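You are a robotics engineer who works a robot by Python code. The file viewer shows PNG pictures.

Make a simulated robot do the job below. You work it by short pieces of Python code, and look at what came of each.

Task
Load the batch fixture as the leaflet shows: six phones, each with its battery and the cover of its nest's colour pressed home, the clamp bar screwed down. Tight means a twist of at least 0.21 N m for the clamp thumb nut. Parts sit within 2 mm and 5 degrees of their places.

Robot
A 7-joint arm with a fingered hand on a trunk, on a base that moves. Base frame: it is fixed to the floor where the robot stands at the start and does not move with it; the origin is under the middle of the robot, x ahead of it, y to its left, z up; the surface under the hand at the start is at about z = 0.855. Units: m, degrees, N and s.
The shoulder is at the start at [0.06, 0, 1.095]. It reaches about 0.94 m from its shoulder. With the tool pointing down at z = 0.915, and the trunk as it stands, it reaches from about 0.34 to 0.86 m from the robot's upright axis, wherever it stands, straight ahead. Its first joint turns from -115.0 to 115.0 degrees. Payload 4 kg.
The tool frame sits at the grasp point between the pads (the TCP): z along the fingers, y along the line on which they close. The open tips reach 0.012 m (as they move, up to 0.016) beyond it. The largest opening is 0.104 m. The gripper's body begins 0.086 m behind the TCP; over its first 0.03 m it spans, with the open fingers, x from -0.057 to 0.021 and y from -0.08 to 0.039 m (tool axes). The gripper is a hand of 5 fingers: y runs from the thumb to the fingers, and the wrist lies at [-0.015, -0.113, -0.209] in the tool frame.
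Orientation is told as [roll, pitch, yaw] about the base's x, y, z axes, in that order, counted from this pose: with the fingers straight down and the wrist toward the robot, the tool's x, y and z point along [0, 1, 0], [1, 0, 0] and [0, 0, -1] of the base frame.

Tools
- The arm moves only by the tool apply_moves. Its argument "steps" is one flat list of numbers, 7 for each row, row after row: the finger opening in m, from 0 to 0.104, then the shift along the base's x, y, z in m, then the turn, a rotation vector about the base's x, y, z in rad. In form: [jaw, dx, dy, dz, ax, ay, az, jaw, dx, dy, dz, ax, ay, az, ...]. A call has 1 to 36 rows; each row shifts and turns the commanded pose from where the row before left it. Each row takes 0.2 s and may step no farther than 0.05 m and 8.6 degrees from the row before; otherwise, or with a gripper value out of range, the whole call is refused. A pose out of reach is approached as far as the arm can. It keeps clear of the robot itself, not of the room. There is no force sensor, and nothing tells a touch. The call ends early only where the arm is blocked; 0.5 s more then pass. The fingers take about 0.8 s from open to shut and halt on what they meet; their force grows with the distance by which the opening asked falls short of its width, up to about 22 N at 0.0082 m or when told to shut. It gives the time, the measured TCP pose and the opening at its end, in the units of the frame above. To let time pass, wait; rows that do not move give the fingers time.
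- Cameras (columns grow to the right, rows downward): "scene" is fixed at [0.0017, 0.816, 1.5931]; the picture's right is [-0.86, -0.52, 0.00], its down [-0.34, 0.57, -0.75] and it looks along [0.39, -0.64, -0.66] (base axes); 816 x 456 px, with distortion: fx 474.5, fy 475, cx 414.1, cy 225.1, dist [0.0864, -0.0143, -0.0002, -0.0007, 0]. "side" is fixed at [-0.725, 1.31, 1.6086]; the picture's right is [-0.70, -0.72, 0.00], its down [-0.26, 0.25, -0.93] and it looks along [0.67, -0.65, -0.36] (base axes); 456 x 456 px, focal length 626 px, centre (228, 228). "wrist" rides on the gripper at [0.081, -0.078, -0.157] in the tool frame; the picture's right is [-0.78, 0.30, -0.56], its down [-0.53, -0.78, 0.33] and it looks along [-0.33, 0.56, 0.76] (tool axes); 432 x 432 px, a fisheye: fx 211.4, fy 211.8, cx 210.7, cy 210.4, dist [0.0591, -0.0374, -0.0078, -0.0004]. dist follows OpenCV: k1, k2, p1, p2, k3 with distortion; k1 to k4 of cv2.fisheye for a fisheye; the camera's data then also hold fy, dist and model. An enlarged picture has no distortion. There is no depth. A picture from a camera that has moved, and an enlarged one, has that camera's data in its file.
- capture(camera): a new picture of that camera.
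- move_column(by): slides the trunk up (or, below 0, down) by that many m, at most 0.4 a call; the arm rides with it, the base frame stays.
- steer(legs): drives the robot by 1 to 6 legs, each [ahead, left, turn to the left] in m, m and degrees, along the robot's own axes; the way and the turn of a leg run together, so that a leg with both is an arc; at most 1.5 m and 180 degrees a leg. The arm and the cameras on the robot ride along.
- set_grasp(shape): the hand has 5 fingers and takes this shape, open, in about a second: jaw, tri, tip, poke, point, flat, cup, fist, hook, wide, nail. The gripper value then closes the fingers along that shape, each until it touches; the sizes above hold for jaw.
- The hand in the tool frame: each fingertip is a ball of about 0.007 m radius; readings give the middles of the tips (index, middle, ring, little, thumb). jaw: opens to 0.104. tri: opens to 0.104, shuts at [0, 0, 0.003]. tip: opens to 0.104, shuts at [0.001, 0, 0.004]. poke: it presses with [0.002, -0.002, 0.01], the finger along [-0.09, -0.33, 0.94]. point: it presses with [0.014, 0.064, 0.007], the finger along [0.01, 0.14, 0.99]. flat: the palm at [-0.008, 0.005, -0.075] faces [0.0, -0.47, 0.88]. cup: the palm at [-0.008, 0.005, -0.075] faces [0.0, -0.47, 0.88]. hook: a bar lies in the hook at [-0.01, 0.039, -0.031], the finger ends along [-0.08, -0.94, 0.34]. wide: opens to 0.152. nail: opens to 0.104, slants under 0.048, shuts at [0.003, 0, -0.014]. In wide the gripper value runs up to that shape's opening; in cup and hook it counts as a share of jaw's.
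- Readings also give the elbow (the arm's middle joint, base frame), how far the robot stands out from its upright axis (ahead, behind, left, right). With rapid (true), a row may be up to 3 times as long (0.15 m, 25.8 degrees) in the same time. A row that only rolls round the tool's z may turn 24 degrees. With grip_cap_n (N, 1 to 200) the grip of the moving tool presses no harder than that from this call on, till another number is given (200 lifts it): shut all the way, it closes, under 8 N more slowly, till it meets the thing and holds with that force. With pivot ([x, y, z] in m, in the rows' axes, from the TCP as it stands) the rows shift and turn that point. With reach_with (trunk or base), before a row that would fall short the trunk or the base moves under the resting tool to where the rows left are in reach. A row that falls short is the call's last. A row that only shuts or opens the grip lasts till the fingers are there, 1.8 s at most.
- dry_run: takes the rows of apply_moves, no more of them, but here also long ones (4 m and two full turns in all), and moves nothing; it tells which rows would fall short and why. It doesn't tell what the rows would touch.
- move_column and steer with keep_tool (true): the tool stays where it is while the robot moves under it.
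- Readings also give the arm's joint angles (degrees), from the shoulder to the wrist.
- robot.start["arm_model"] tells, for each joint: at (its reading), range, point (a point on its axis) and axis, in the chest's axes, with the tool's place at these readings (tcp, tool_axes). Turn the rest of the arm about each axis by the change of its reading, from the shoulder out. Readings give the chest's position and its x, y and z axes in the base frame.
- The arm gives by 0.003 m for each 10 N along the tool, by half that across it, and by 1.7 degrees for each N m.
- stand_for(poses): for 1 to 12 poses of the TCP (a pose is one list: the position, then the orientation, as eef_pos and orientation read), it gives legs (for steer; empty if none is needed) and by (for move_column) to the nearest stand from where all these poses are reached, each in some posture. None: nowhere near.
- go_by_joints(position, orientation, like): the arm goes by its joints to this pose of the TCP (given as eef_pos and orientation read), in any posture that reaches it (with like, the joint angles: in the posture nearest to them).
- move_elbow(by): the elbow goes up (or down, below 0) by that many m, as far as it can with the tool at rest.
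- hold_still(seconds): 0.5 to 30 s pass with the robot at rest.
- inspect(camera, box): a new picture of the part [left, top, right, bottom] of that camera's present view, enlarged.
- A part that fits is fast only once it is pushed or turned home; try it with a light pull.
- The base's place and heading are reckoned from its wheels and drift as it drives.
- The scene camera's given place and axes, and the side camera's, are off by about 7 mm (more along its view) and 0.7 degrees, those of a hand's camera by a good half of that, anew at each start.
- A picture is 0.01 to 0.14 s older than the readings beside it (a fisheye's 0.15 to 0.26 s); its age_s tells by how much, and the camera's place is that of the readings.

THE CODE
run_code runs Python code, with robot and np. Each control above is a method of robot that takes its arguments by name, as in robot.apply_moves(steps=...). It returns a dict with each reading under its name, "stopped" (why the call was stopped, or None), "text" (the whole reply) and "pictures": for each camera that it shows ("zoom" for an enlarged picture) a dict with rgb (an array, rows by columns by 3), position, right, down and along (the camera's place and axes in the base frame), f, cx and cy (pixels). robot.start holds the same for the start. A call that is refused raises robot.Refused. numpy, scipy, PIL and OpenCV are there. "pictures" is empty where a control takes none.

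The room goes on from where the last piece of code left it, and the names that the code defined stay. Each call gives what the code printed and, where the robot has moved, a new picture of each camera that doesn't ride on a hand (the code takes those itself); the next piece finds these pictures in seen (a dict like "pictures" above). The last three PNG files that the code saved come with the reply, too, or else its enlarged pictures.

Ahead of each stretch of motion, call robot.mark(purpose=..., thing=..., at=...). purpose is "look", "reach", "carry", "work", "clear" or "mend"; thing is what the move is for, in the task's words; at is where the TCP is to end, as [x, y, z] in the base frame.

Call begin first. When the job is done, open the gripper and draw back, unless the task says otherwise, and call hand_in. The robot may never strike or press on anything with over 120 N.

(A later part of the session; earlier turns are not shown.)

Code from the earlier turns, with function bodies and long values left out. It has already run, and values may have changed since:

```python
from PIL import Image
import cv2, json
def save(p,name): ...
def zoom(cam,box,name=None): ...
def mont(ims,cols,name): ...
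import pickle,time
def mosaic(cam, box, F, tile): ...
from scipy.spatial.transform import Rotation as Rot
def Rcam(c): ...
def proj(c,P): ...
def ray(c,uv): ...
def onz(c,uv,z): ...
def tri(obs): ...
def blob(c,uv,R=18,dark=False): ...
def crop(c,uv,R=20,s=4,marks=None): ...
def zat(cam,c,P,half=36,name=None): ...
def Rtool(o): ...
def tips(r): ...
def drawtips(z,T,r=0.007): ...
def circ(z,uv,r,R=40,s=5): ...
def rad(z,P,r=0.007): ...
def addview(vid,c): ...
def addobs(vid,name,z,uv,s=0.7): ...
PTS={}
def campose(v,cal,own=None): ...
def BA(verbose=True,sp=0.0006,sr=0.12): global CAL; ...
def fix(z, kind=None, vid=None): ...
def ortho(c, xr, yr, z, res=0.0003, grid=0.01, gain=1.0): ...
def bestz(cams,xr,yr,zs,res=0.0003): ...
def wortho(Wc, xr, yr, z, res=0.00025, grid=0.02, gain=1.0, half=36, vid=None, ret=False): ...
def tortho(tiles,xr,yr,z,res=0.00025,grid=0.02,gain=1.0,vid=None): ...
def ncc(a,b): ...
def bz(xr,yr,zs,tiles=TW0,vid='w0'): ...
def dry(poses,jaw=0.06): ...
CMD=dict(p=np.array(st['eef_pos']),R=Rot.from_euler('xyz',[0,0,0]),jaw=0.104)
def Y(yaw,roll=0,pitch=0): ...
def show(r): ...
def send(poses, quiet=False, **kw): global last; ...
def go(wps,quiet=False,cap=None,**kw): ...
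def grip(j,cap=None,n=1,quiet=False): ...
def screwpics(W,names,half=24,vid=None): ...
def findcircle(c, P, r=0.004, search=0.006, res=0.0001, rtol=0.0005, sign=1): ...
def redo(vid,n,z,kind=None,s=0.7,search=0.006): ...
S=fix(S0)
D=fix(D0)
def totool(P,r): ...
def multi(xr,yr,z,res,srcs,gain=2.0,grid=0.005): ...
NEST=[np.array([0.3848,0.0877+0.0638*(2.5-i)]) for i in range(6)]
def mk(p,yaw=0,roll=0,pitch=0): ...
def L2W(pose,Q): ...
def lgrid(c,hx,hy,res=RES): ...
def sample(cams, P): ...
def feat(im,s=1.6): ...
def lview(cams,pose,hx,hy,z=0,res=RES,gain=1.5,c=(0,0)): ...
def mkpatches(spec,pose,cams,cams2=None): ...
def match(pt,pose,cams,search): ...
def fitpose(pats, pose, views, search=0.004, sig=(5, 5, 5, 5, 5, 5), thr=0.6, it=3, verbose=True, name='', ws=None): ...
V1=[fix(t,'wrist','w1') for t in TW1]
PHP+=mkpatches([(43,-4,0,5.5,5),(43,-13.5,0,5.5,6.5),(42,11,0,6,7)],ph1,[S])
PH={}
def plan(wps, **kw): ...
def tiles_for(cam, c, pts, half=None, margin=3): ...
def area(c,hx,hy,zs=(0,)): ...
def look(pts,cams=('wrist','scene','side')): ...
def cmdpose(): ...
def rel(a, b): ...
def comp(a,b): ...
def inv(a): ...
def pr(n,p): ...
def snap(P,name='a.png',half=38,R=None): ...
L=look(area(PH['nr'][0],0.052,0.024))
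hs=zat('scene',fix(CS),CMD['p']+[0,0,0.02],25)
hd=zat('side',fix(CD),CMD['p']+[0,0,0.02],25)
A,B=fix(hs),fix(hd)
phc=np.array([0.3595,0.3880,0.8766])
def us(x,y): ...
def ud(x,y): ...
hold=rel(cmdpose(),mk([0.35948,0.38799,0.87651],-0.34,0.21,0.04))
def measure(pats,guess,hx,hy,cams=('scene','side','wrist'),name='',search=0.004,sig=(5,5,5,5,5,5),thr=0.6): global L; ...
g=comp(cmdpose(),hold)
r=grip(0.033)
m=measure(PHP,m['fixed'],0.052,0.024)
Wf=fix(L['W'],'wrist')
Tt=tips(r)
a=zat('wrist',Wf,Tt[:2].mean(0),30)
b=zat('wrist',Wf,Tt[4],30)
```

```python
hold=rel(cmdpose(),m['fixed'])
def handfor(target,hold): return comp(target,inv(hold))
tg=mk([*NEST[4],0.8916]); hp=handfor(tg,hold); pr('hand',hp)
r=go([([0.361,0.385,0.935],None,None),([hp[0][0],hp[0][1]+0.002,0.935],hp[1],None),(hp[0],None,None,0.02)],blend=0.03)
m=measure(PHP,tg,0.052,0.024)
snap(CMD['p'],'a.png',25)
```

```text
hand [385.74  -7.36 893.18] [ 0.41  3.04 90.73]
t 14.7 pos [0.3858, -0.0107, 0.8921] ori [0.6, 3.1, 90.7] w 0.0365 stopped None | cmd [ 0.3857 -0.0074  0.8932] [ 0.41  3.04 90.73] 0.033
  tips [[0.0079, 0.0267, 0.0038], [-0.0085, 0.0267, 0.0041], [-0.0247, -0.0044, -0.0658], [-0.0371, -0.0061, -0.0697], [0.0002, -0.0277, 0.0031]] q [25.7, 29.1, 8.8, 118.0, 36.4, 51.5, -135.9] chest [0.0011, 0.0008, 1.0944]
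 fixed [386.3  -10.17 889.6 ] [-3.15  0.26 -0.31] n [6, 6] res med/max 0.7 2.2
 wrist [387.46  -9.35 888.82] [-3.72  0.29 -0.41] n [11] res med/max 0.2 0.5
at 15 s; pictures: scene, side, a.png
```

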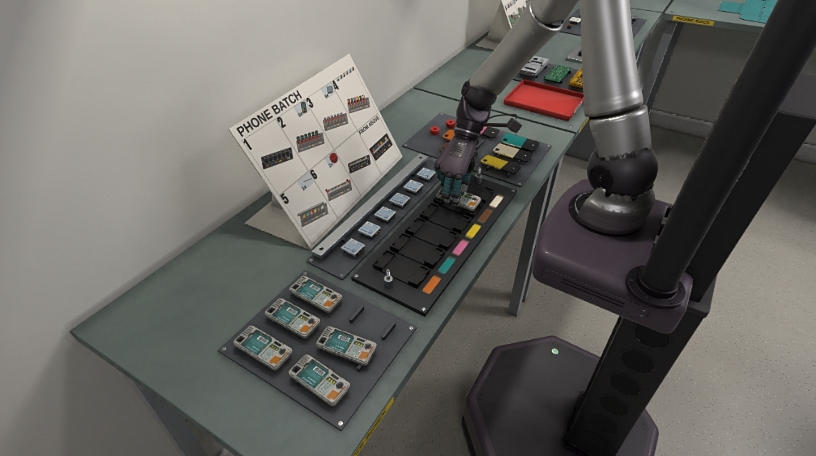

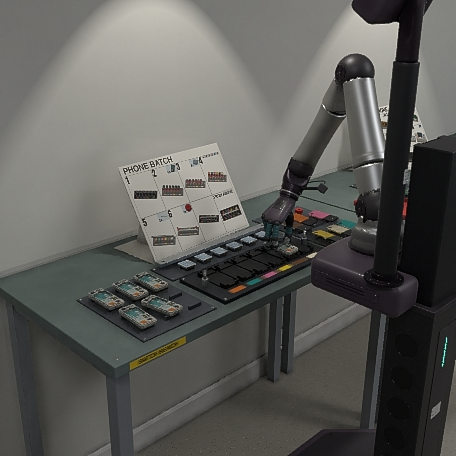

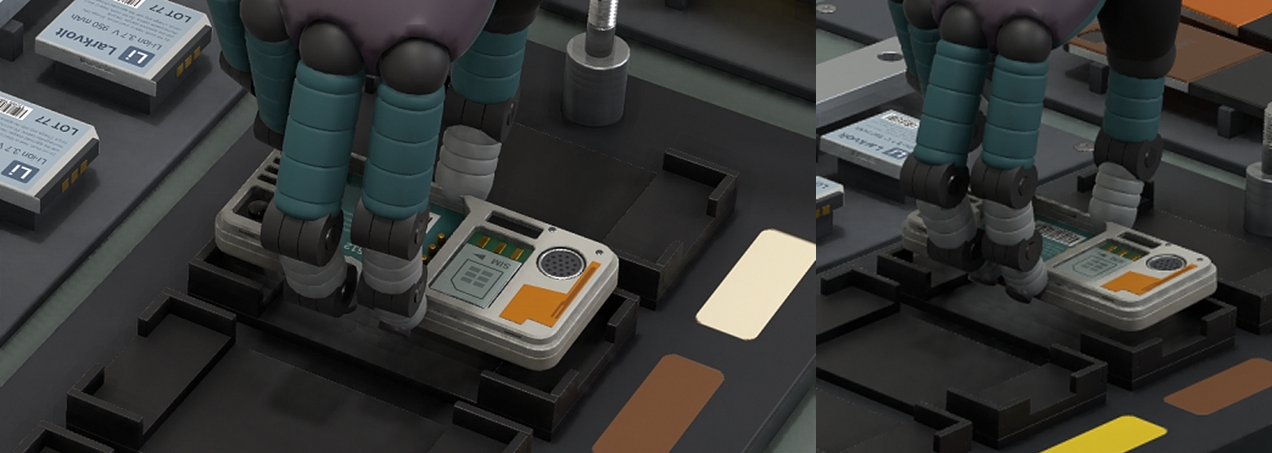

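```python
hold=rel(cmdpose(),m['fixed'])
tg=mk([*NEST[4],0.8893]); hp=handfor(tg,hold); pr('hand',hp)
r=go([(hp[0],hp[1],None,0.004)],w=2.0)
m=measure(PHP,tg,0.052,0.024)
pr('rel reading',rel((np.array(r['eef_pos']),Rot.from_euler('xyz',r['orientation'],degrees=True)),m['fixed']))
snap(CMD['p'],'a.png',20)
```

```text
hand [384.21  -5.4  893.02] [ 9.000e-02 -1.000e-01  9.103e+01]
t 18.6 pos [0.3839, -0.0067, 0.8935] ori [0.2, -0.1, 91.1] w 0.0365 stopped None | cmd [ 0.3842 -0.0054  0.893 ] [ 9.000e-02 -1.000e-01  9.103e+01] 0.033
  tips [[0.0079, 0.0267, 0.0038], [-0.0085, 0.0267, 0.0041], [-0.0247, -0.0044, -0.0658], [-0.0371, -0.0061, -0.0697], [0.0002, -0.0277, 0.0031]] q [27.8, 30.1, 9.8, 117.9, 38.0, 53.4, -138.6] chest [0.0011, 0.0007, 1.0944]
 fixed [384.24  -6.21 890.68] [-0.18 -0.06  0.64] n [7, 7] res med/max 0.8 2.9
 wrist [385.25  -6.45 889.99] [-0.84  0.1   0.32] n [11] res med/max 0.1 0.7
rel reading [ 0.48 -0.35 -2.82] [ -0.28  -0.26 -90.46]
at 19 s; pictures: scene, side, a.png
```

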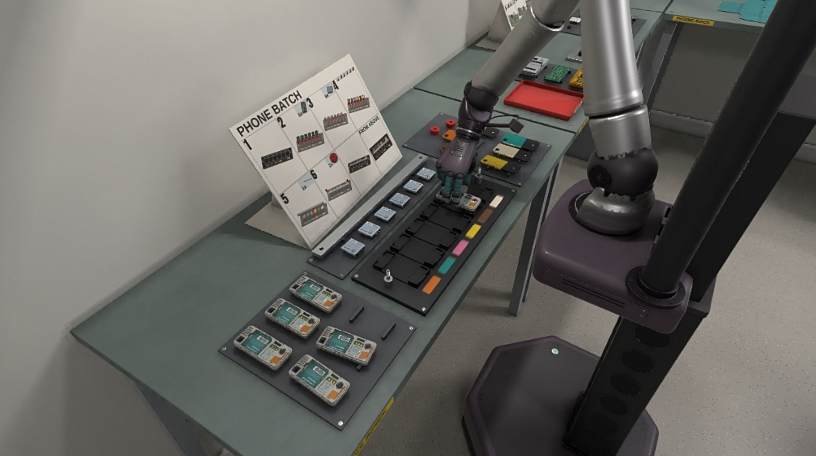

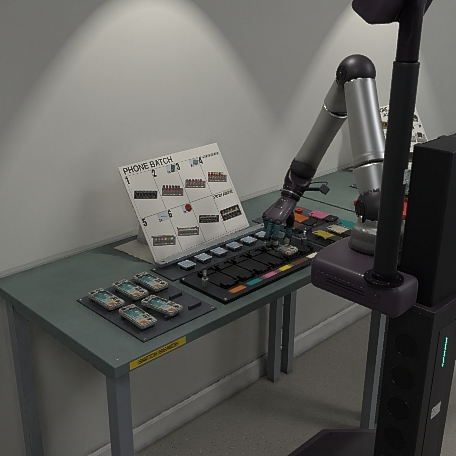

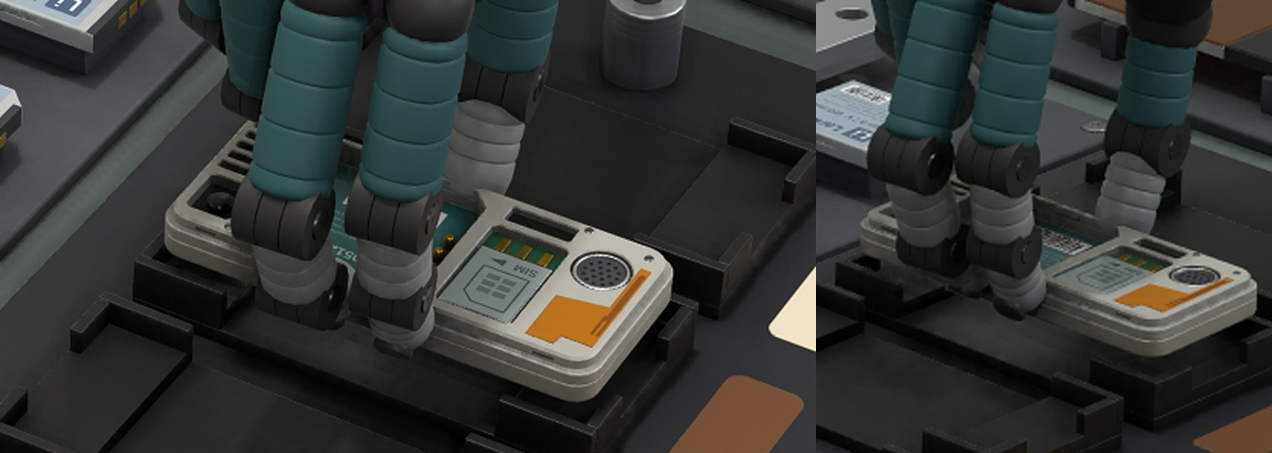

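```python
I0=mk([0,0,0])
spec=[]
for c in NEST:
    for s in (-1,1): spec.append((313.5,c[1]*1e3+s*21,862.1,11,6))
for n in ['F1','F2','F3','F4','B1','B2','B3','C1','C2','C3','C4','P1','P2','P3','P4']: spec.append((*(PTS[n]*1e3),5.5,5.5))
WP=mkpatches(spec,I0,[S])
Image.fromarray(ortho(S,(0.295,0.335),(-0.11,0.29),0.8621,0.00025,0.01)).save('a.png')
def locwrist(L,extra=(),verbose=True,nmax=6):
    # find the wrist camera's true place from fixed marks
    Wf=fix(L['W'],'wrist'); o=Wf['position']
    cand=sorted([p for p in WP if np.linalg.norm(proj(Wf,p['c'])-[210.7,210.4])<185 and not inhand(proj(Wf,p['c']))],key=lambda p:np.linalg.norm(p['c']-o))
    cand=[p for p in cand if np.linalg.norm(p['c']-o)<0.32]
    have=list(L['wrist']); n=0
    for p in cand:
        if sample(have,L2W(I0,lgrid(p['c'],p['hx']+0.002,p['hy']+0.002,0.002)))[1].all(): continue
        if n>=nmax: break
        have.append(fix(zat('wrist',Wf,p['c'],36),'wrist')); n+=1
    pats=[dict(p,c=p['c']-o) for p in cand]
    q=fitpose(pats,(o.copy(),Y(0)),[have],search=0.004,sig=(1,1,1,0.15,0.15,0.15),thr=0.7,verbose=False,it=2)
    if q is None: return have
    if verbose: print('  wrist cam off',((o-q[0])*1e3).round(2),(-q[1].as_rotvec(degrees=True)).round(2),'marks',len(fitpose.obs),'max',max(x[3] for x in fitpose.obs))
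    Ri=q[1].inv()
    return [dict(c,position=o+Ri.apply(c['position']-q[0]),right=Ri.apply(c['right']),down=Ri.apply(c['down']),along=Ri.apply(c['along'])) for c in have]
def inhand(uv): return uv[0]>215 and 165<uv[1]<330 or uv[0]>300 and uv[1]>250
def measure(pats,guess,hx,hy,cams=('scene','side','wrist'),name='',search=0.004,sig=(5,5,5,5,5,5),thr=0.6,detail=True):
    global L
    L=look(area(guess[0],hx,hy),cams); V=[];ws=[]
    if 'wrist' in L: L['wloc']=locwrist(L); V.append(L['wloc']); ws.append(0.0001)
    if 'scene' in L: V.append(L['scene']); ws.append(0.0001)
    if 'side' in L: V.append(L['side']); ws.append(0.0003)
    p=fitpose(pats,guess,V,name=name+' all',ws=ws,search=search,sig=sig,thr=thr)
    return p
t0=time.time(); p=measure(PHP,m['fixed'],0.052,0.024); print(time.time()-t0)
print(fitpose.obs)
fitpose(PHP,p,[L['wloc']],name='wloc'); fitpose(PHP,p,[L['scene'],L['side']],name='fixed',ws=[1e-4,2e-4])
Image.fromarray(np.hstack([lview(L['wloc'],mk([*NEST[4],0.876]),0.075,0.07,res=0.0002,gain=2),lview(L['wloc'],p,0.075,0.03,res=0.0002,gain=2)])).save('b.png')
```

```text
wrist cam off [-1.   -0.    0.59] [0.01 0.05 0.06] marks 8 max 1.7
 all [384.1   -6.33 890.47] [-0.45  0.28  0.39] n [11, 7, 7] res med/max 0.8 4.3
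12.876951932907104
[(0, 0, 0.98, 0.7), (0, 1, 0.98, 0.9), (0, 2, 0.98, 1.3), (0, 3, 0.89, 0.7), (0, 4, 0.92, 0.8), (0, 5, 0.98, 0.8), (0, 6, 0.99, 0.8), (0, 7, 0.98, 0.8), (0, 8, 0.99, 0.7), (0, 9, 1.0, 0.2), (0, 10, 0.99, 0.4), (1, 0, 0.96, 1.6), (1, 1, 0.96, 2.4), (1, 2, 0.85, 2.0), (1, 3, 0.74, 2.1), (1, 5, 0.96, 1.0), (1, 6, 0.91, 1.2), (1, 11, 0.67, 4.3), (2, 0, 0.84, 0.8), (2, 1, 0.89, 0.4), (2, 2, 0.65, 0.9), (2, 3, 0.63, 1.7), (2, 5, 0.79, 0.4), (2, 6, 0.83, 0.7), (2, 9, 0.7, 0.8)]
wloc [384.06  -6.3  890.41] [-0.7   0.17  0.38] n [11] res med/max 0.2 0.8
fixed [384.23  -6.2  890.69] [-0.16 -0.06  0.64] n [7, 7] res med/max 0.8 2.9
at 19 s; pictures: a.png, b.png
```

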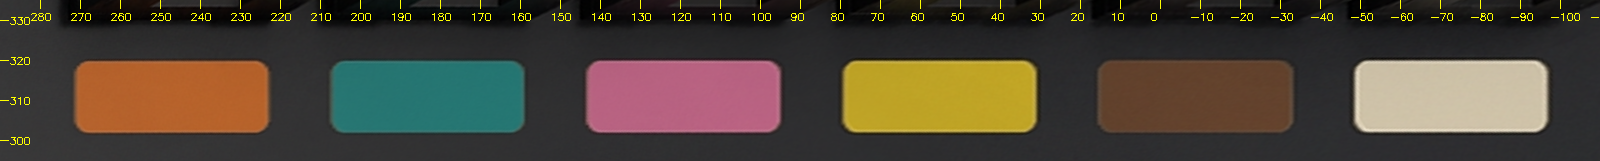

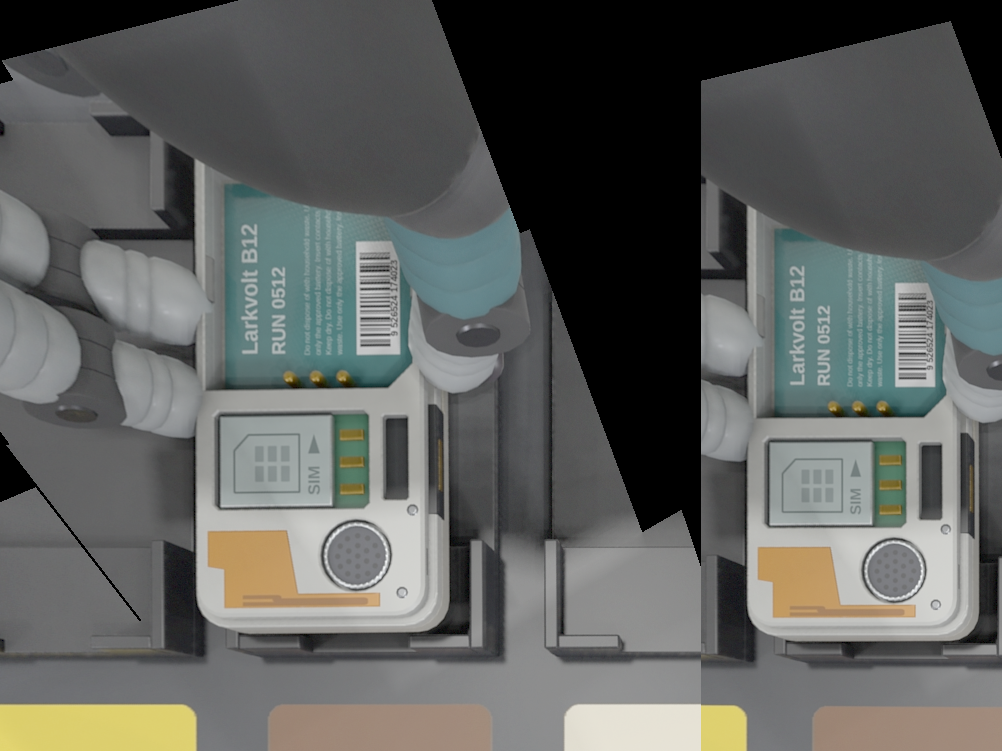

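```python
NEST=[np.array([0.3850,0.0872+0.0639*(2.5-i)]) for i in range(6)]
def still(n): return [(CMD['p'],CMD['R'],CMD['jaw'])]*n
def glide(p,R=None,n=2,hold=1,jaw=None,cap=None,quiet=False):
    # a short straight move in n rows, then rest
    p=np.array(p,float); R=CMD['R'] if R is None else R; d=(R*CMD['R'].inv()).as_rotvec(); j=CMD['jaw'] if jaw is None else jaw
    ps=[(CMD['p']+(p-CMD['p'])*s,Rot.from_rotvec(d*s)*CMD['R'],j) for s in np.arange(1,n+1)/n]
    return send(ps+[ps[-1]]*hold,quiet,**({'grip_cap_n':cap} if cap else {}))
hold=rel(cmdpose(),p)
tg=mk([*NEST[4],0.8890]); hp=handfor(tg,hold); pr('hand',hp)
r=glide(*hp,n=2,hold=2)
p=measure(PHP,tg,0.052,0.024)
```

```text
hand [385.1   -7.74 891.56] [-0.19 -0.55 90.64]
t 19.8 pos [0.3828, -0.0082, 0.8924] ori [-0.2, -0.6, 90.7] w 0.0365 stopped None | cmd [ 0.3851 -0.0077  0.8916] [-0.19 -0.55 90.64] 0.033
  tips [[0.0079, 0.0267, 0.0038], [-0.0085, 0.0267, 0.0041], [-0.0247, -0.0044, -0.0658], [-0.0371, -0.0061, -0.0697], [0.0002, -0.0277, 0.0031]] q [28.8, 30.4, 10.0, 118.2, 38.8, 53.1, -140.0] chest [0.0011, 0.0007, 1.0944]
  wrist cam off [-0.08  0.14  0.43] [-0.12  0.    0.03] marks 8 max 2.5
 all [385.62  -8.87 888.41] [-0.22 -0.45 -0.16] n [11, 7, 6] res med/max 1.0 7.5
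at 20 s; pictures: scene, side, 231_zoom.png, 232_zoom.png, 233_zoom.png
```

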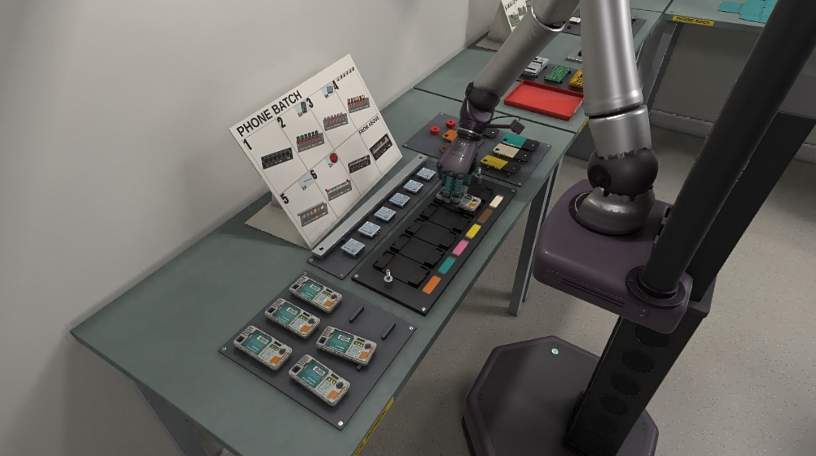

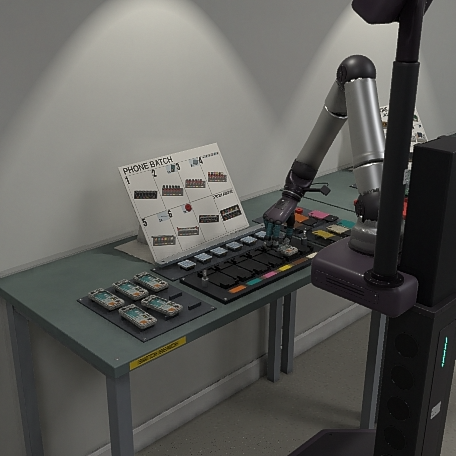

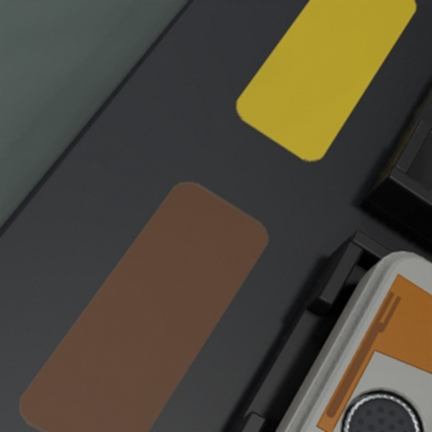

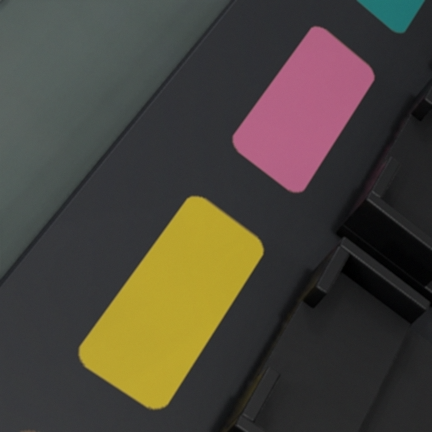

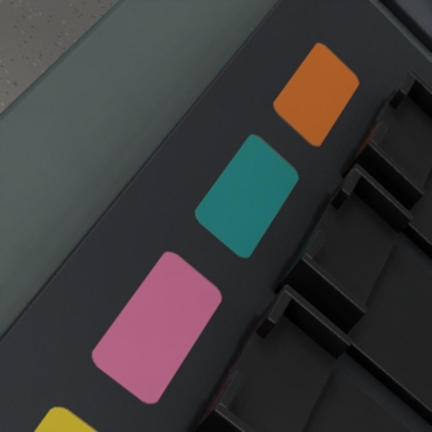

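```python
def tiny(): Image.new('RGB',(8,8)).save('t.png')
c0=CMD['p']+[-0.0005,0.0002,0]
ps=[(c0+[0,0,dz],CMD['R'],CMD['jaw']) for dz in (-0.0004,-0.002,-0.004,-0.0056,-0.0064,-0.0064)]
r=send(ps)
p=measure(PHP,mk([*NEST[4],0.882]),0.052,0.024)
snap(CMD['p'],'a.png',20)
```

```text
t 21.1 pos [0.3834, -0.009, 0.8862] ori [-0.5, -0.6, 90.7] w 0.0363 stopped None | cmd [ 0.3846 -0.0075  0.8852] [-0.19 -0.55 90.64] 0.033
  tips [[0.0079, 0.0267, 0.0038], [-0.0085, 0.0267, 0.0041], [-0.0247, -0.0044, -0.0658], [-0.0371, -0.0061, -0.0697], [0.0002, -0.0277, 0.0031]] q [28.9, 31.2, 10.1, 118.2, 39.0, 52.3, -140.6] chest [0.0009, 0.0006, 1.0945]
  wrist cam off [ 0.17 -1.34  0.56] [-0.02 -0.01  0.12] marks 8 max 1.3
 all [385.04  -9.05 883.69] [-0.43 -3.78 -0.22] n [11, 7, 7] res med/max 0.5 2.4
at 21 s; pictures: scene, side, a.png
```

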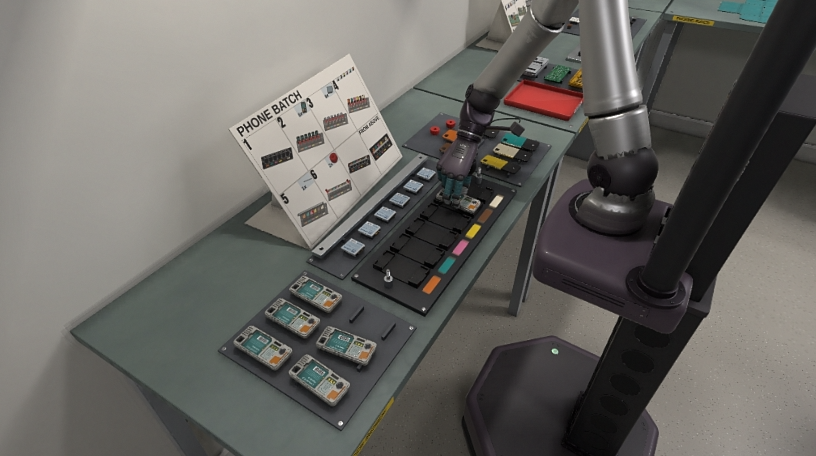

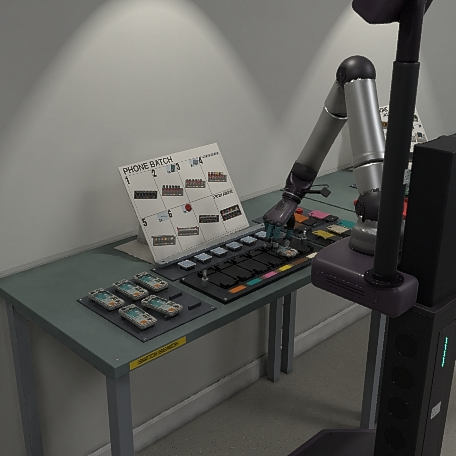

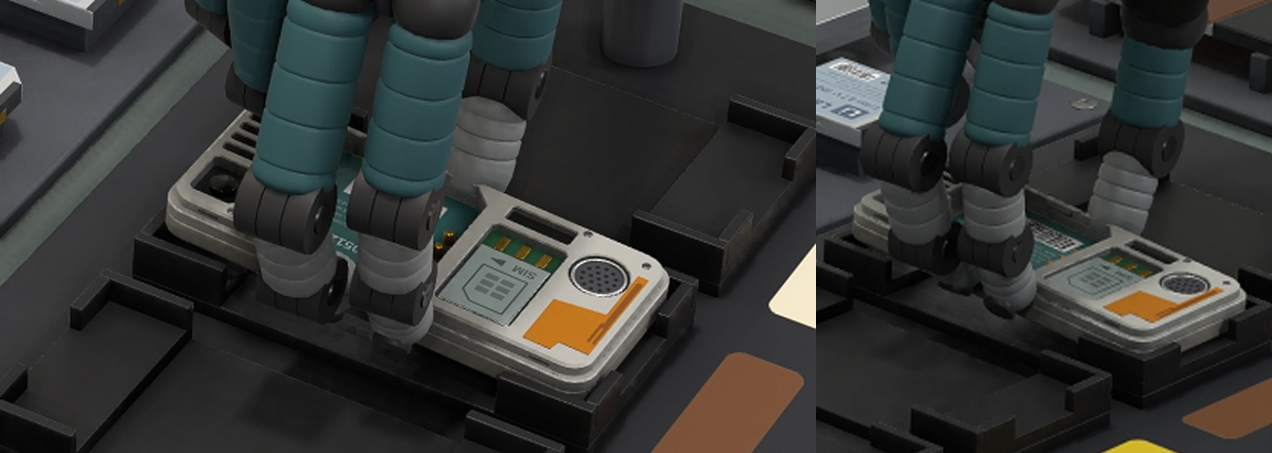

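```python
r=glide(CMD['p']+[-0.0008,0.0005,0],Y(0.2)*CMD['R'],n=2,hold=1)
p=measure(PHP,p,0.052,0.024)
snap(CMD['p'],'a.png',20)
```

```text
t 22.3 pos [0.3834, -0.0086, 0.8861] ori [-0.5, -0.5, 90.6] w 0.0369 stopped None | cmd [ 0.3838 -0.007   0.8852] [-0.19 -0.55 90.84] 0.033
  tips [[0.0095, 0.0253, 0.0036], [-0.0072, 0.0255, 0.0035], [-0.0247, -0.0044, -0.0658], [-0.0371, -0.0061, -0.0697], [0.0002, -0.0277, 0.0031]] q [28.8, 31.1, 10.1, 118.3, 39.1, 52.1, -140.6] chest [0.0009, 0.0006, 1.0944]
  wrist cam off [-0.67 -0.75 -0.11] [-0.06  0.04  0.01] marks 8 max 1.6
 all [384.95  -9.1  883.62] [-0.27 -3.83 -0.07] n [11, 7, 7] res med/max 0.5 2.5
at 22 s; pictures: scene, side, a.png
```

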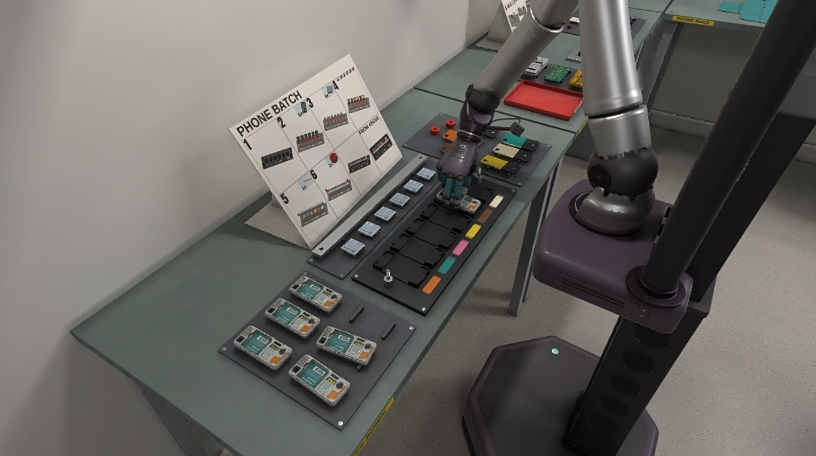

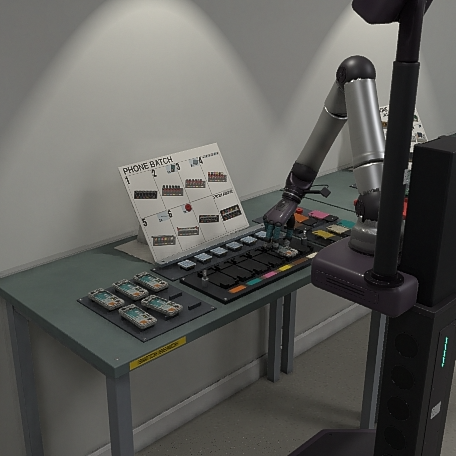

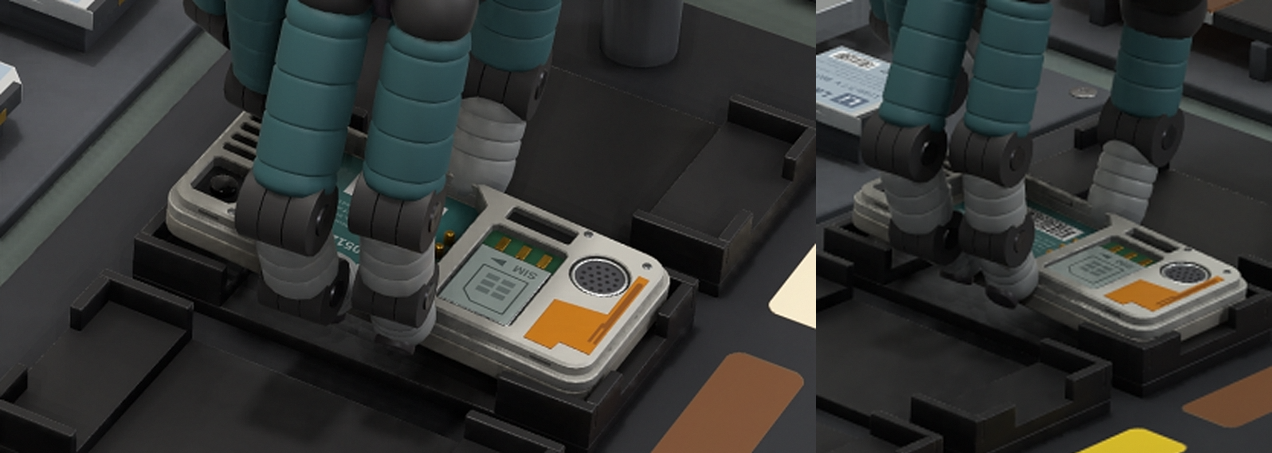

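```python
a=lview(L['wloc'],mk([*NEST[4],0.8755]),0.02,0.035,res=0.00008,gain=2.2,c=(-0.045,0))
b=lview(L['scene'],mk([*NEST[4],0.8755]),0.02,0.035,res=0.00008,gain=2.2,c=(0.045,0))
for im,cx in ((a,-0.045),(b,0.045)):
    for y in (-0.0231,0.0231): u=int(round((0.035-y)/0.00008)); cv2.line(im,(u,0),(u,im.shape[0]),(255,0,0),1)
    v=int(round((cx+0.02-np.sign(cx)*0.0521)/0.00008)); cv2.line(im,(0,v),(im.shape[1],v),(255,0,0),1)
Image.fromarray(np.vstack([b,a])).save('a.png')
```

```text
at 22 s; pictures: a.png
```

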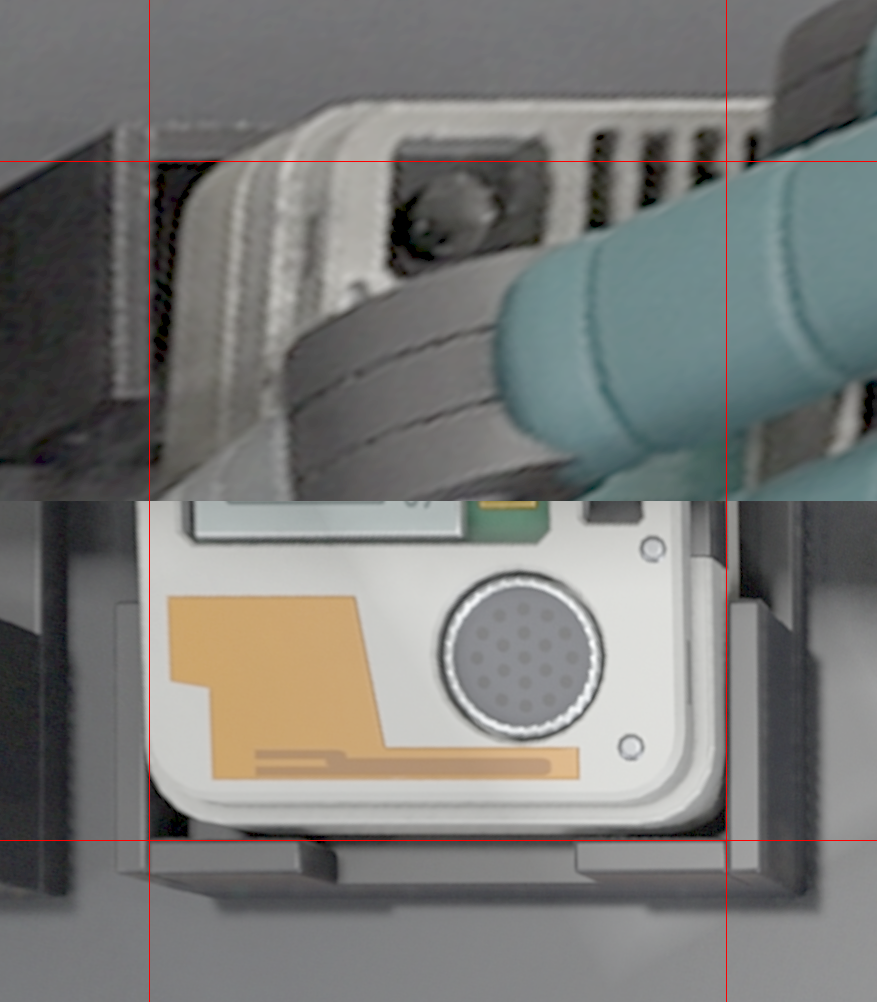

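```python
robot.mark(purpose="mend",thing="first phone into the brown nest",at=[0.3836,-0.007,0.885])
r=glide(CMD['p']+[-0.0002,0.0001,0.0018],n=1,hold=1)
p=measure(PHP,p,0.052,0.024); tiny()
```

```text
t 23.3 pos [0.3829, -0.0071, 0.8863] ori [-0.3, -0.7, 90.7] w 0.0366 stopped None | cmd [ 0.3836 -0.0069  0.887 ] [-0.19 -0.55 90.84] 0.033
  tips [[0.0095, 0.0253, 0.0036], [-0.009, 0.0243, 0.0034], [-0.0247, -0.0044, -0.0658], [-0.0371, -0.0061, -0.0697], [0.0002, -0.0277, 0.0031]] q [28.8, 31.0, 10.2, 118.3, 39.0, 52.4, -140.5] chest [0.0011, 0.0007, 1.0944]
  wrist cam off [-0.82 -1.16  0.45] [-0.08  0.04  0.06] marks 8 max 1.5
 all [384.51  -8.34 883.91] [ 0.01 -1.98  0.34] n [11, 7, 7] res med/max 0.7 2.5
at 23 s; pictures: scene, side, t.png
```

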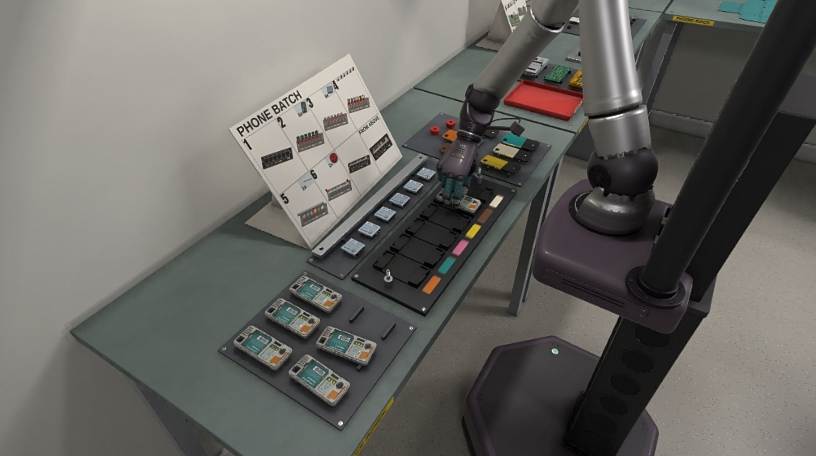

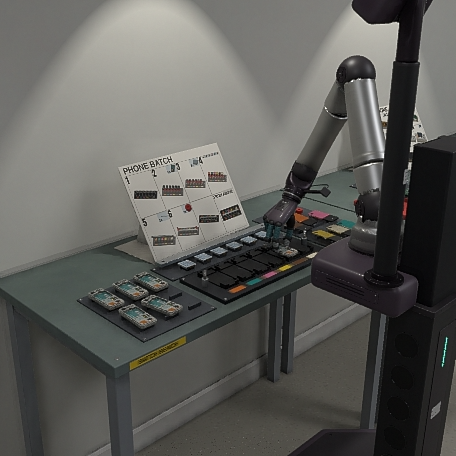

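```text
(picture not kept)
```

```python
robot.mark(purpose="carry",thing="first phone into the brown nest",at=[0.3838,-0.007,0.884])
r=glide(CMD['p']+[0.0002,-0.0002,-0.003],Y(-0.2,0,1.5)*CMD['R'],n=2,hold=1)
p=measure(PHP,mk([*NEST[4],0.8812]),0.052,0.024); tiny()
if p[0][2]<0.8822 and abs(p[1].as_euler('xyz',degrees=True)[:2]).max()<1.2:
    robot.mark(purpose="clear",thing="first phone",at=[0.384,-0.007,0.884])
    r=grip(0.054)
    p=measure(PHP,mk([*NEST[4],0.8812]),0.052,0.024); snap(CMD['p'],'a.png',20)
```

```text
t 24.1 pos [0.3844, -0.0069, 0.8848] ori [1.1, -0.6, 90.7] w 0.0362 stopped None | cmd [ 0.3838 -0.0071  0.884 ] [ 1.31 -0.57 90.62] 0.033
  tips [[0.0095, 0.0253, 0.0036], [-0.007, 0.0243, 0.0041], [-0.0247, -0.0044, -0.0658], [-0.0371, -0.0061, -0.0697], [0.0002, -0.0277, 0.0031]] q [27.9, 32.0, 9.7, 117.3, 38.1, 52.9, -138.6] chest [0.0013, 0.0007, 1.0944]
  wrist cam off [-0.81 -0.66  1.  ] [0.1  0.04 0.  ] marks 9 max 1.8
 all [385.1   -8.21 881.37] [-0.1  -0.79  0.32] n [11, 7, 7] res med/max 1.6 4.8
t 25.5 pos [0.3842, -0.0069, 0.8844] ori [1.1, -0.6, 90.7] w 0.0545 stopped None | cmd [ 0.3838 -0.0071  0.884 ] [ 1.31 -0.57 90.62] 0.054
  tips [[0.009, 0.0341, 0.0039], [-0.0082, 0.0348, 0.0043], [-0.0241, -0.0063, -0.0573], [-0.0371, -0.0079, -0.0629], [-0.0002, -0.0358, 0.0036]] q [27.9, 32.0, 9.7, 117.3, 38.1, 52.9, -138.6] chest [0.0011, 0.0007, 1.0944]
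  wrist cam off [-1.33  0.11  0.21] [ 0.02  0.05 -0.05] marks 9 max 2.0
 all [384.48  -7.98 880.1 ] [ 0.4  -0.01  0.04] n [11, 6, 8] res med/max 0.5 2.6
at 26 s; pictures: scene, side, t.png, a.png
```

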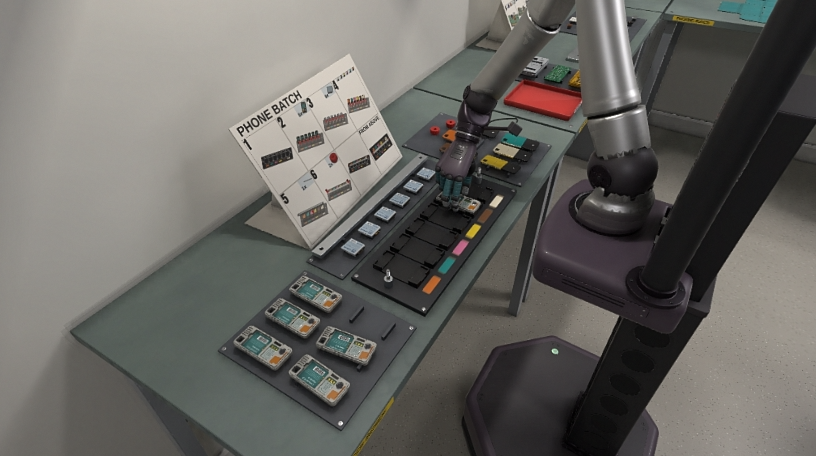

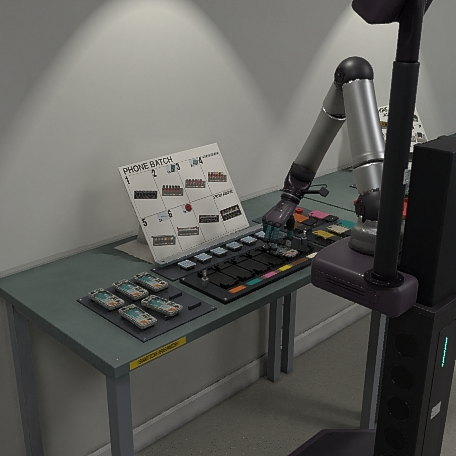

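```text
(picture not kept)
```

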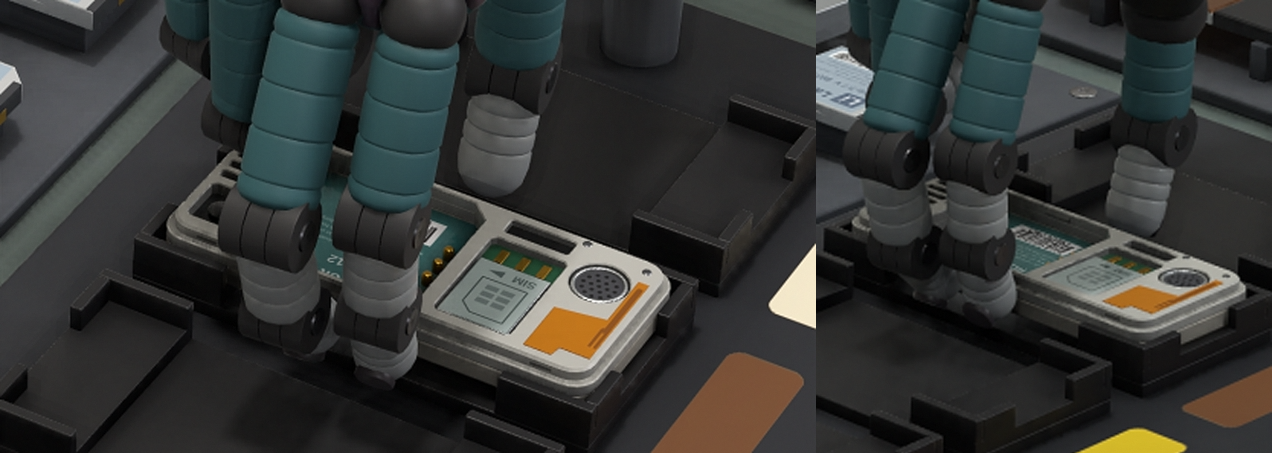

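```python
SEAT={4:p}
def vert(cams,pose,axis,off,ur,zr,res=0.00005,gain=1.6):
    us=np.arange(ur[0],ur[1],res); zs=np.arange(zr[1],zr[0],-res); Z,U=np.meshgrid(zs,us,indexing='ij')
    Q=np.stack([np.full_like(U,off),-U,Z],-1) if axis=='x' else np.stack([-U,np.full_like(U,off),Z],-1)
    im,_=sample(cams,L2W(pose,Q)); im=(255*(im.clip(0,255)/255)**(1/gain)).astype(np.uint8)
    for z in np.arange(np.ceil(zr[0]*1000),zr[1]*1000,1):
        v=int(round((zr[1]-z/1000)/res)); cv2.line(im,(0,v),(10,v),(255,255,0),1); cv2.putText(im,'%d'%z,(12,v+4),0,0.35,(255,255,0),1)
    return im
ph1=mk([0.3597,0.3874,0.8766])
a=vert(V1,ph1,'y',-0.0225,(0.0,0.056),(-0.016,0.003)); b=vert([D],PH['nl'],'y',0.0225,(0.0,0.056),(-0.016,0.003)); c=vert([D],PH['nl'],'x',-0.0515,(-0.028,0.028),(-0.016,0.003))
Image.fromarray(np.vstack([a[:,:1120],b[:,:1120],c[:,:1120]])).save('a.png')
```

```text
at 26 s; pictures: a.png
```

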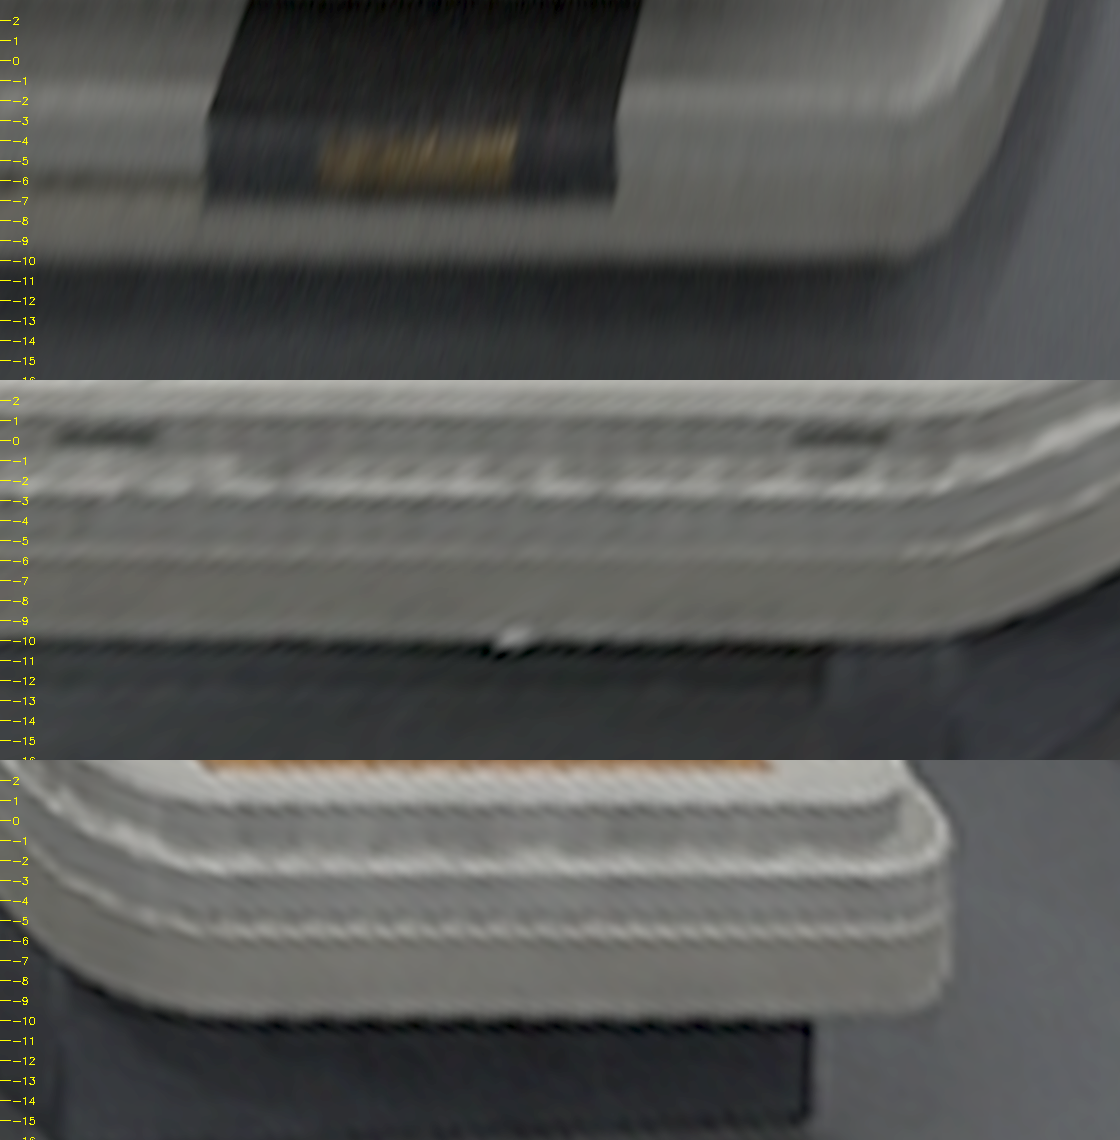

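```python
ZT=0.935
def yawof(p): return p[1].as_euler('xyz',degrees=True)[2]
def reach(P,R,jaw,z0=ZT,z1=None,vdown=0.015,hold=1,jaw0=None):
    z1=z0 if z1 is None else z1
    wps=[([CMD['p'][0],CMD['p'][1],z0],None,jaw0,0.025),([P[0],P[1],z1],R,jaw),([P[0],P[1],P[2]+0.014],None,None,0.025),(P,None,None,vdown)]
    ps=plan(wps,blend=0.025); return send(ps+[ps[-1]]*hold)
g=PH['nl']; P=g[0]+[0,0,-0.0036]
robot.mark(purpose="reach",thing="second phone",at=P.tolist())
r=reach(P,Y(90+yawof(g)),0.054)
snap(CMD['p'],'a.png',20)
r=grip(0.0,cap=14)
p=measure(PHP,g,0.052,0.024,cams=('scene','side'))
pr('hold',rel(cmdpose(),p))
snap(CMD['p'],'b.png',20)
```

```text
t 30.3 pos [0.3619, 0.533, 0.8724] ori [-0.1, 0.0, 86.8] w 0.0545 stopped None | cmd [0.3637 0.5337 0.873 ] [ 0.    0.   86.84] 0.054
  tips [[0.009, 0.0341, 0.0039], [-0.0082, 0.0348, 0.0043], [-0.0242, -0.0076, -0.0552], [-0.0361, -0.0069, -0.0624], [-0.0002, -0.0358, 0.0036]] q [-44.7, 50.0, 13.1, 84.2, 35.5, 19.0, -67.4] chest [0.0008, 0.0015, 1.0948]
t 32.4 pos [0.3618, 0.5322, 0.8726] ori [-0.1, -0.1, 86.8] w 0.0373 stopped None | cmd [0.3637 0.5337 0.873 ] [ 0.    0.   86.84] 0.0
  tips [[0.009, 0.0259, 0.0051], [-0.009, 0.0267, 0.0038], [-0.0248, -0.0061, -0.0636], [-0.037, -0.0071, -0.069], [-0.0002, -0.0287, 0.0036]] q [-44.6, 49.8, 13.2, 84.4, 35.5, 18.9, -67.4] chest [0.0009, 0.0015, 1.0948]
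 all [363.91 531.08 877.06] [-0.16 -0.22 -2.69] n [10, 10] res med/max 0.6 1.8
hold [-2.63 -0.33  4.06] [ -0.16  -0.22 -89.52]
at 32 s; pictures: scene, side, a.png, b.png
```

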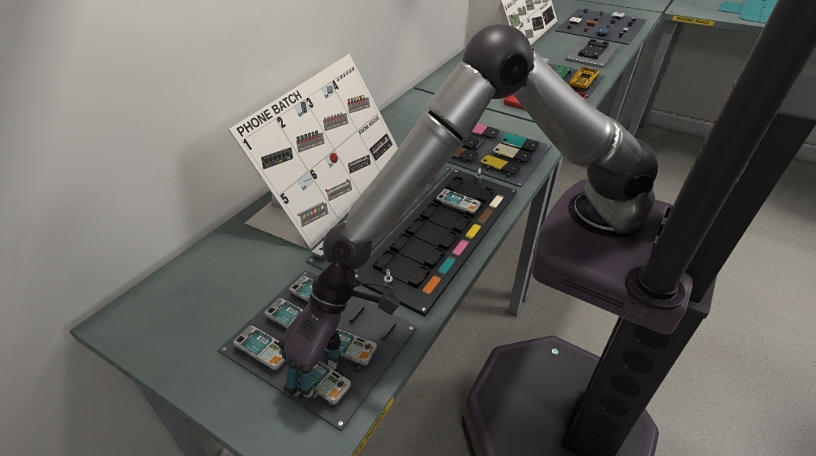

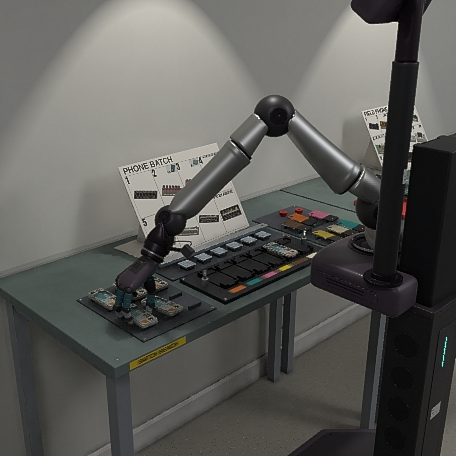

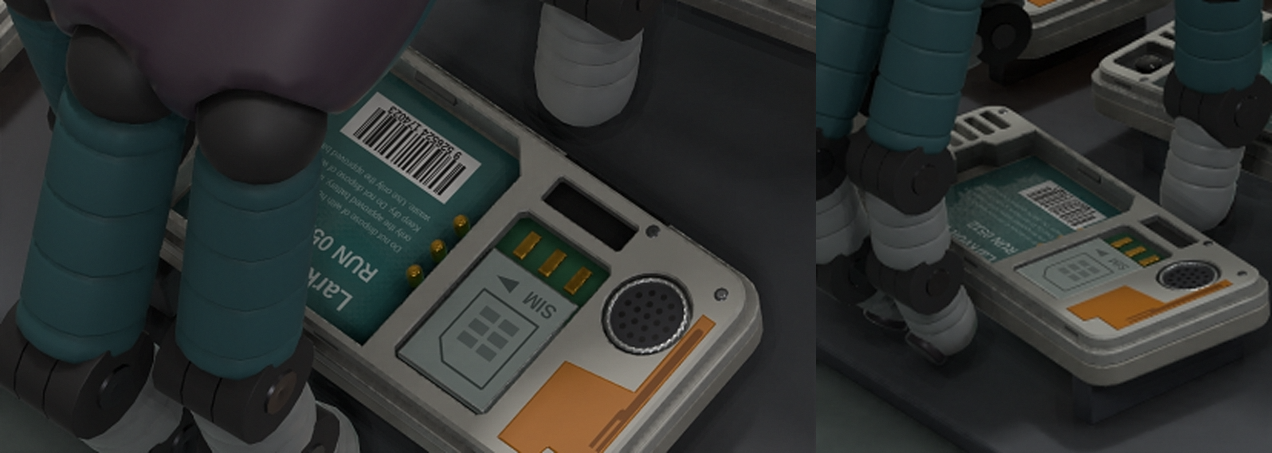

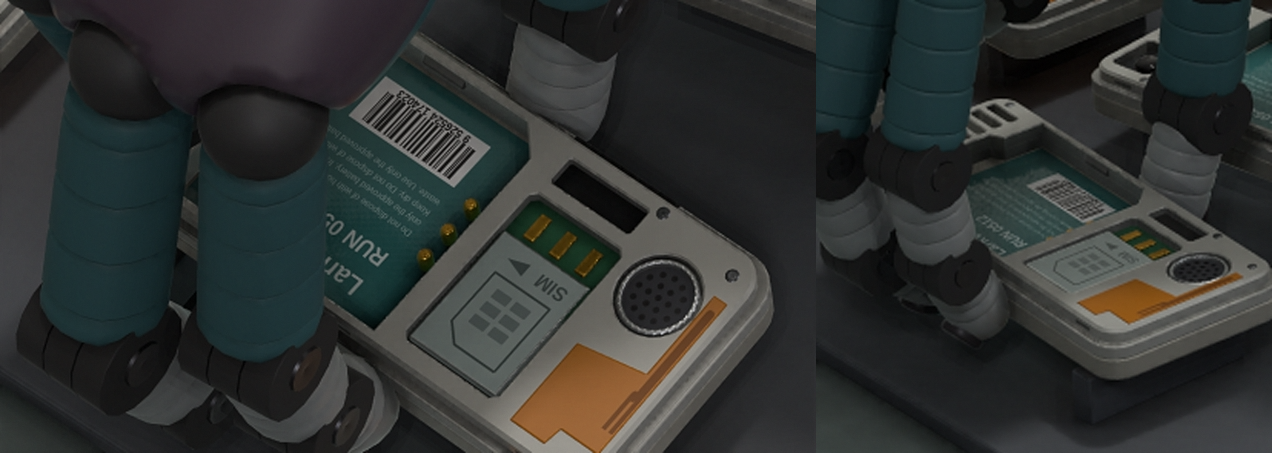

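```python
def carry(hp,z0=ZT,z1=None,hold=2):
    z1=z0 if z1 is None else z1
    wps=[([CMD['p'][0],CMD['p'][1],CMD['p'][2]+0.008],None,None,0.012),([CMD['p'][0],CMD['p'][1],z0],None,None,0.025),([hp[0][0],hp[0][1],z1],hp[1],None),(hp[0],None,None,0.02)]
    ps=plan(wps,blend=0.025); return send(ps+[ps[-1]]*hold)
hold=rel(cmdpose(),p); hold=(hold[0],Y(-90))
tg=mk([*NEST[3],0.897]); hp=handfor(tg,hold)
robot.mark(purpose="carry",thing="second phone to the yellow nest",at=[*NEST[3],0.877])
r=carry(hp,0.938)
p=measure(PHP,tg,0.052,0.024,search=0.007); pr('hold',rel(cmdpose(),p)); print('target',tg[0])
snap(CMD['p'],'a.png',20)
```

```text
t 36.7 pos [0.385, 0.0552, 0.8951] ori [-0.1, -0.2, 89.9] w 0.0374 stopped None | cmd [0.3847 0.0579 0.8929] [ 0.  0. 90.] 0.0
  tips [[0.009, 0.0259, 0.0051], [-0.009, 0.0267, 0.0038], [-0.025, -0.005, -0.0664], [-0.0371, -0.0054, -0.0718], [-0.0002, -0.0287, 0.0036]] q [21.9, 28.6, 13.9, 121.2, 43.4, 46.5, -134.2] chest [0.0017, 0.001, 1.0951]
  wrist cam off [ 0.14 -0.32  0.42] [ 0.06 -0.01  0.06] marks 8 max 1.2
 all [387.24  54.41 898.71] [-0.19 -0.56  0.49] n [11, 6, 6] res med/max 1.5 4.3
hold [-3.47 -2.57  5.78] [ -0.19  -0.56 -89.51]
target [0.385   0.05525 0.897  ]
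at 37 s; pictures: scene, side, a.png
```

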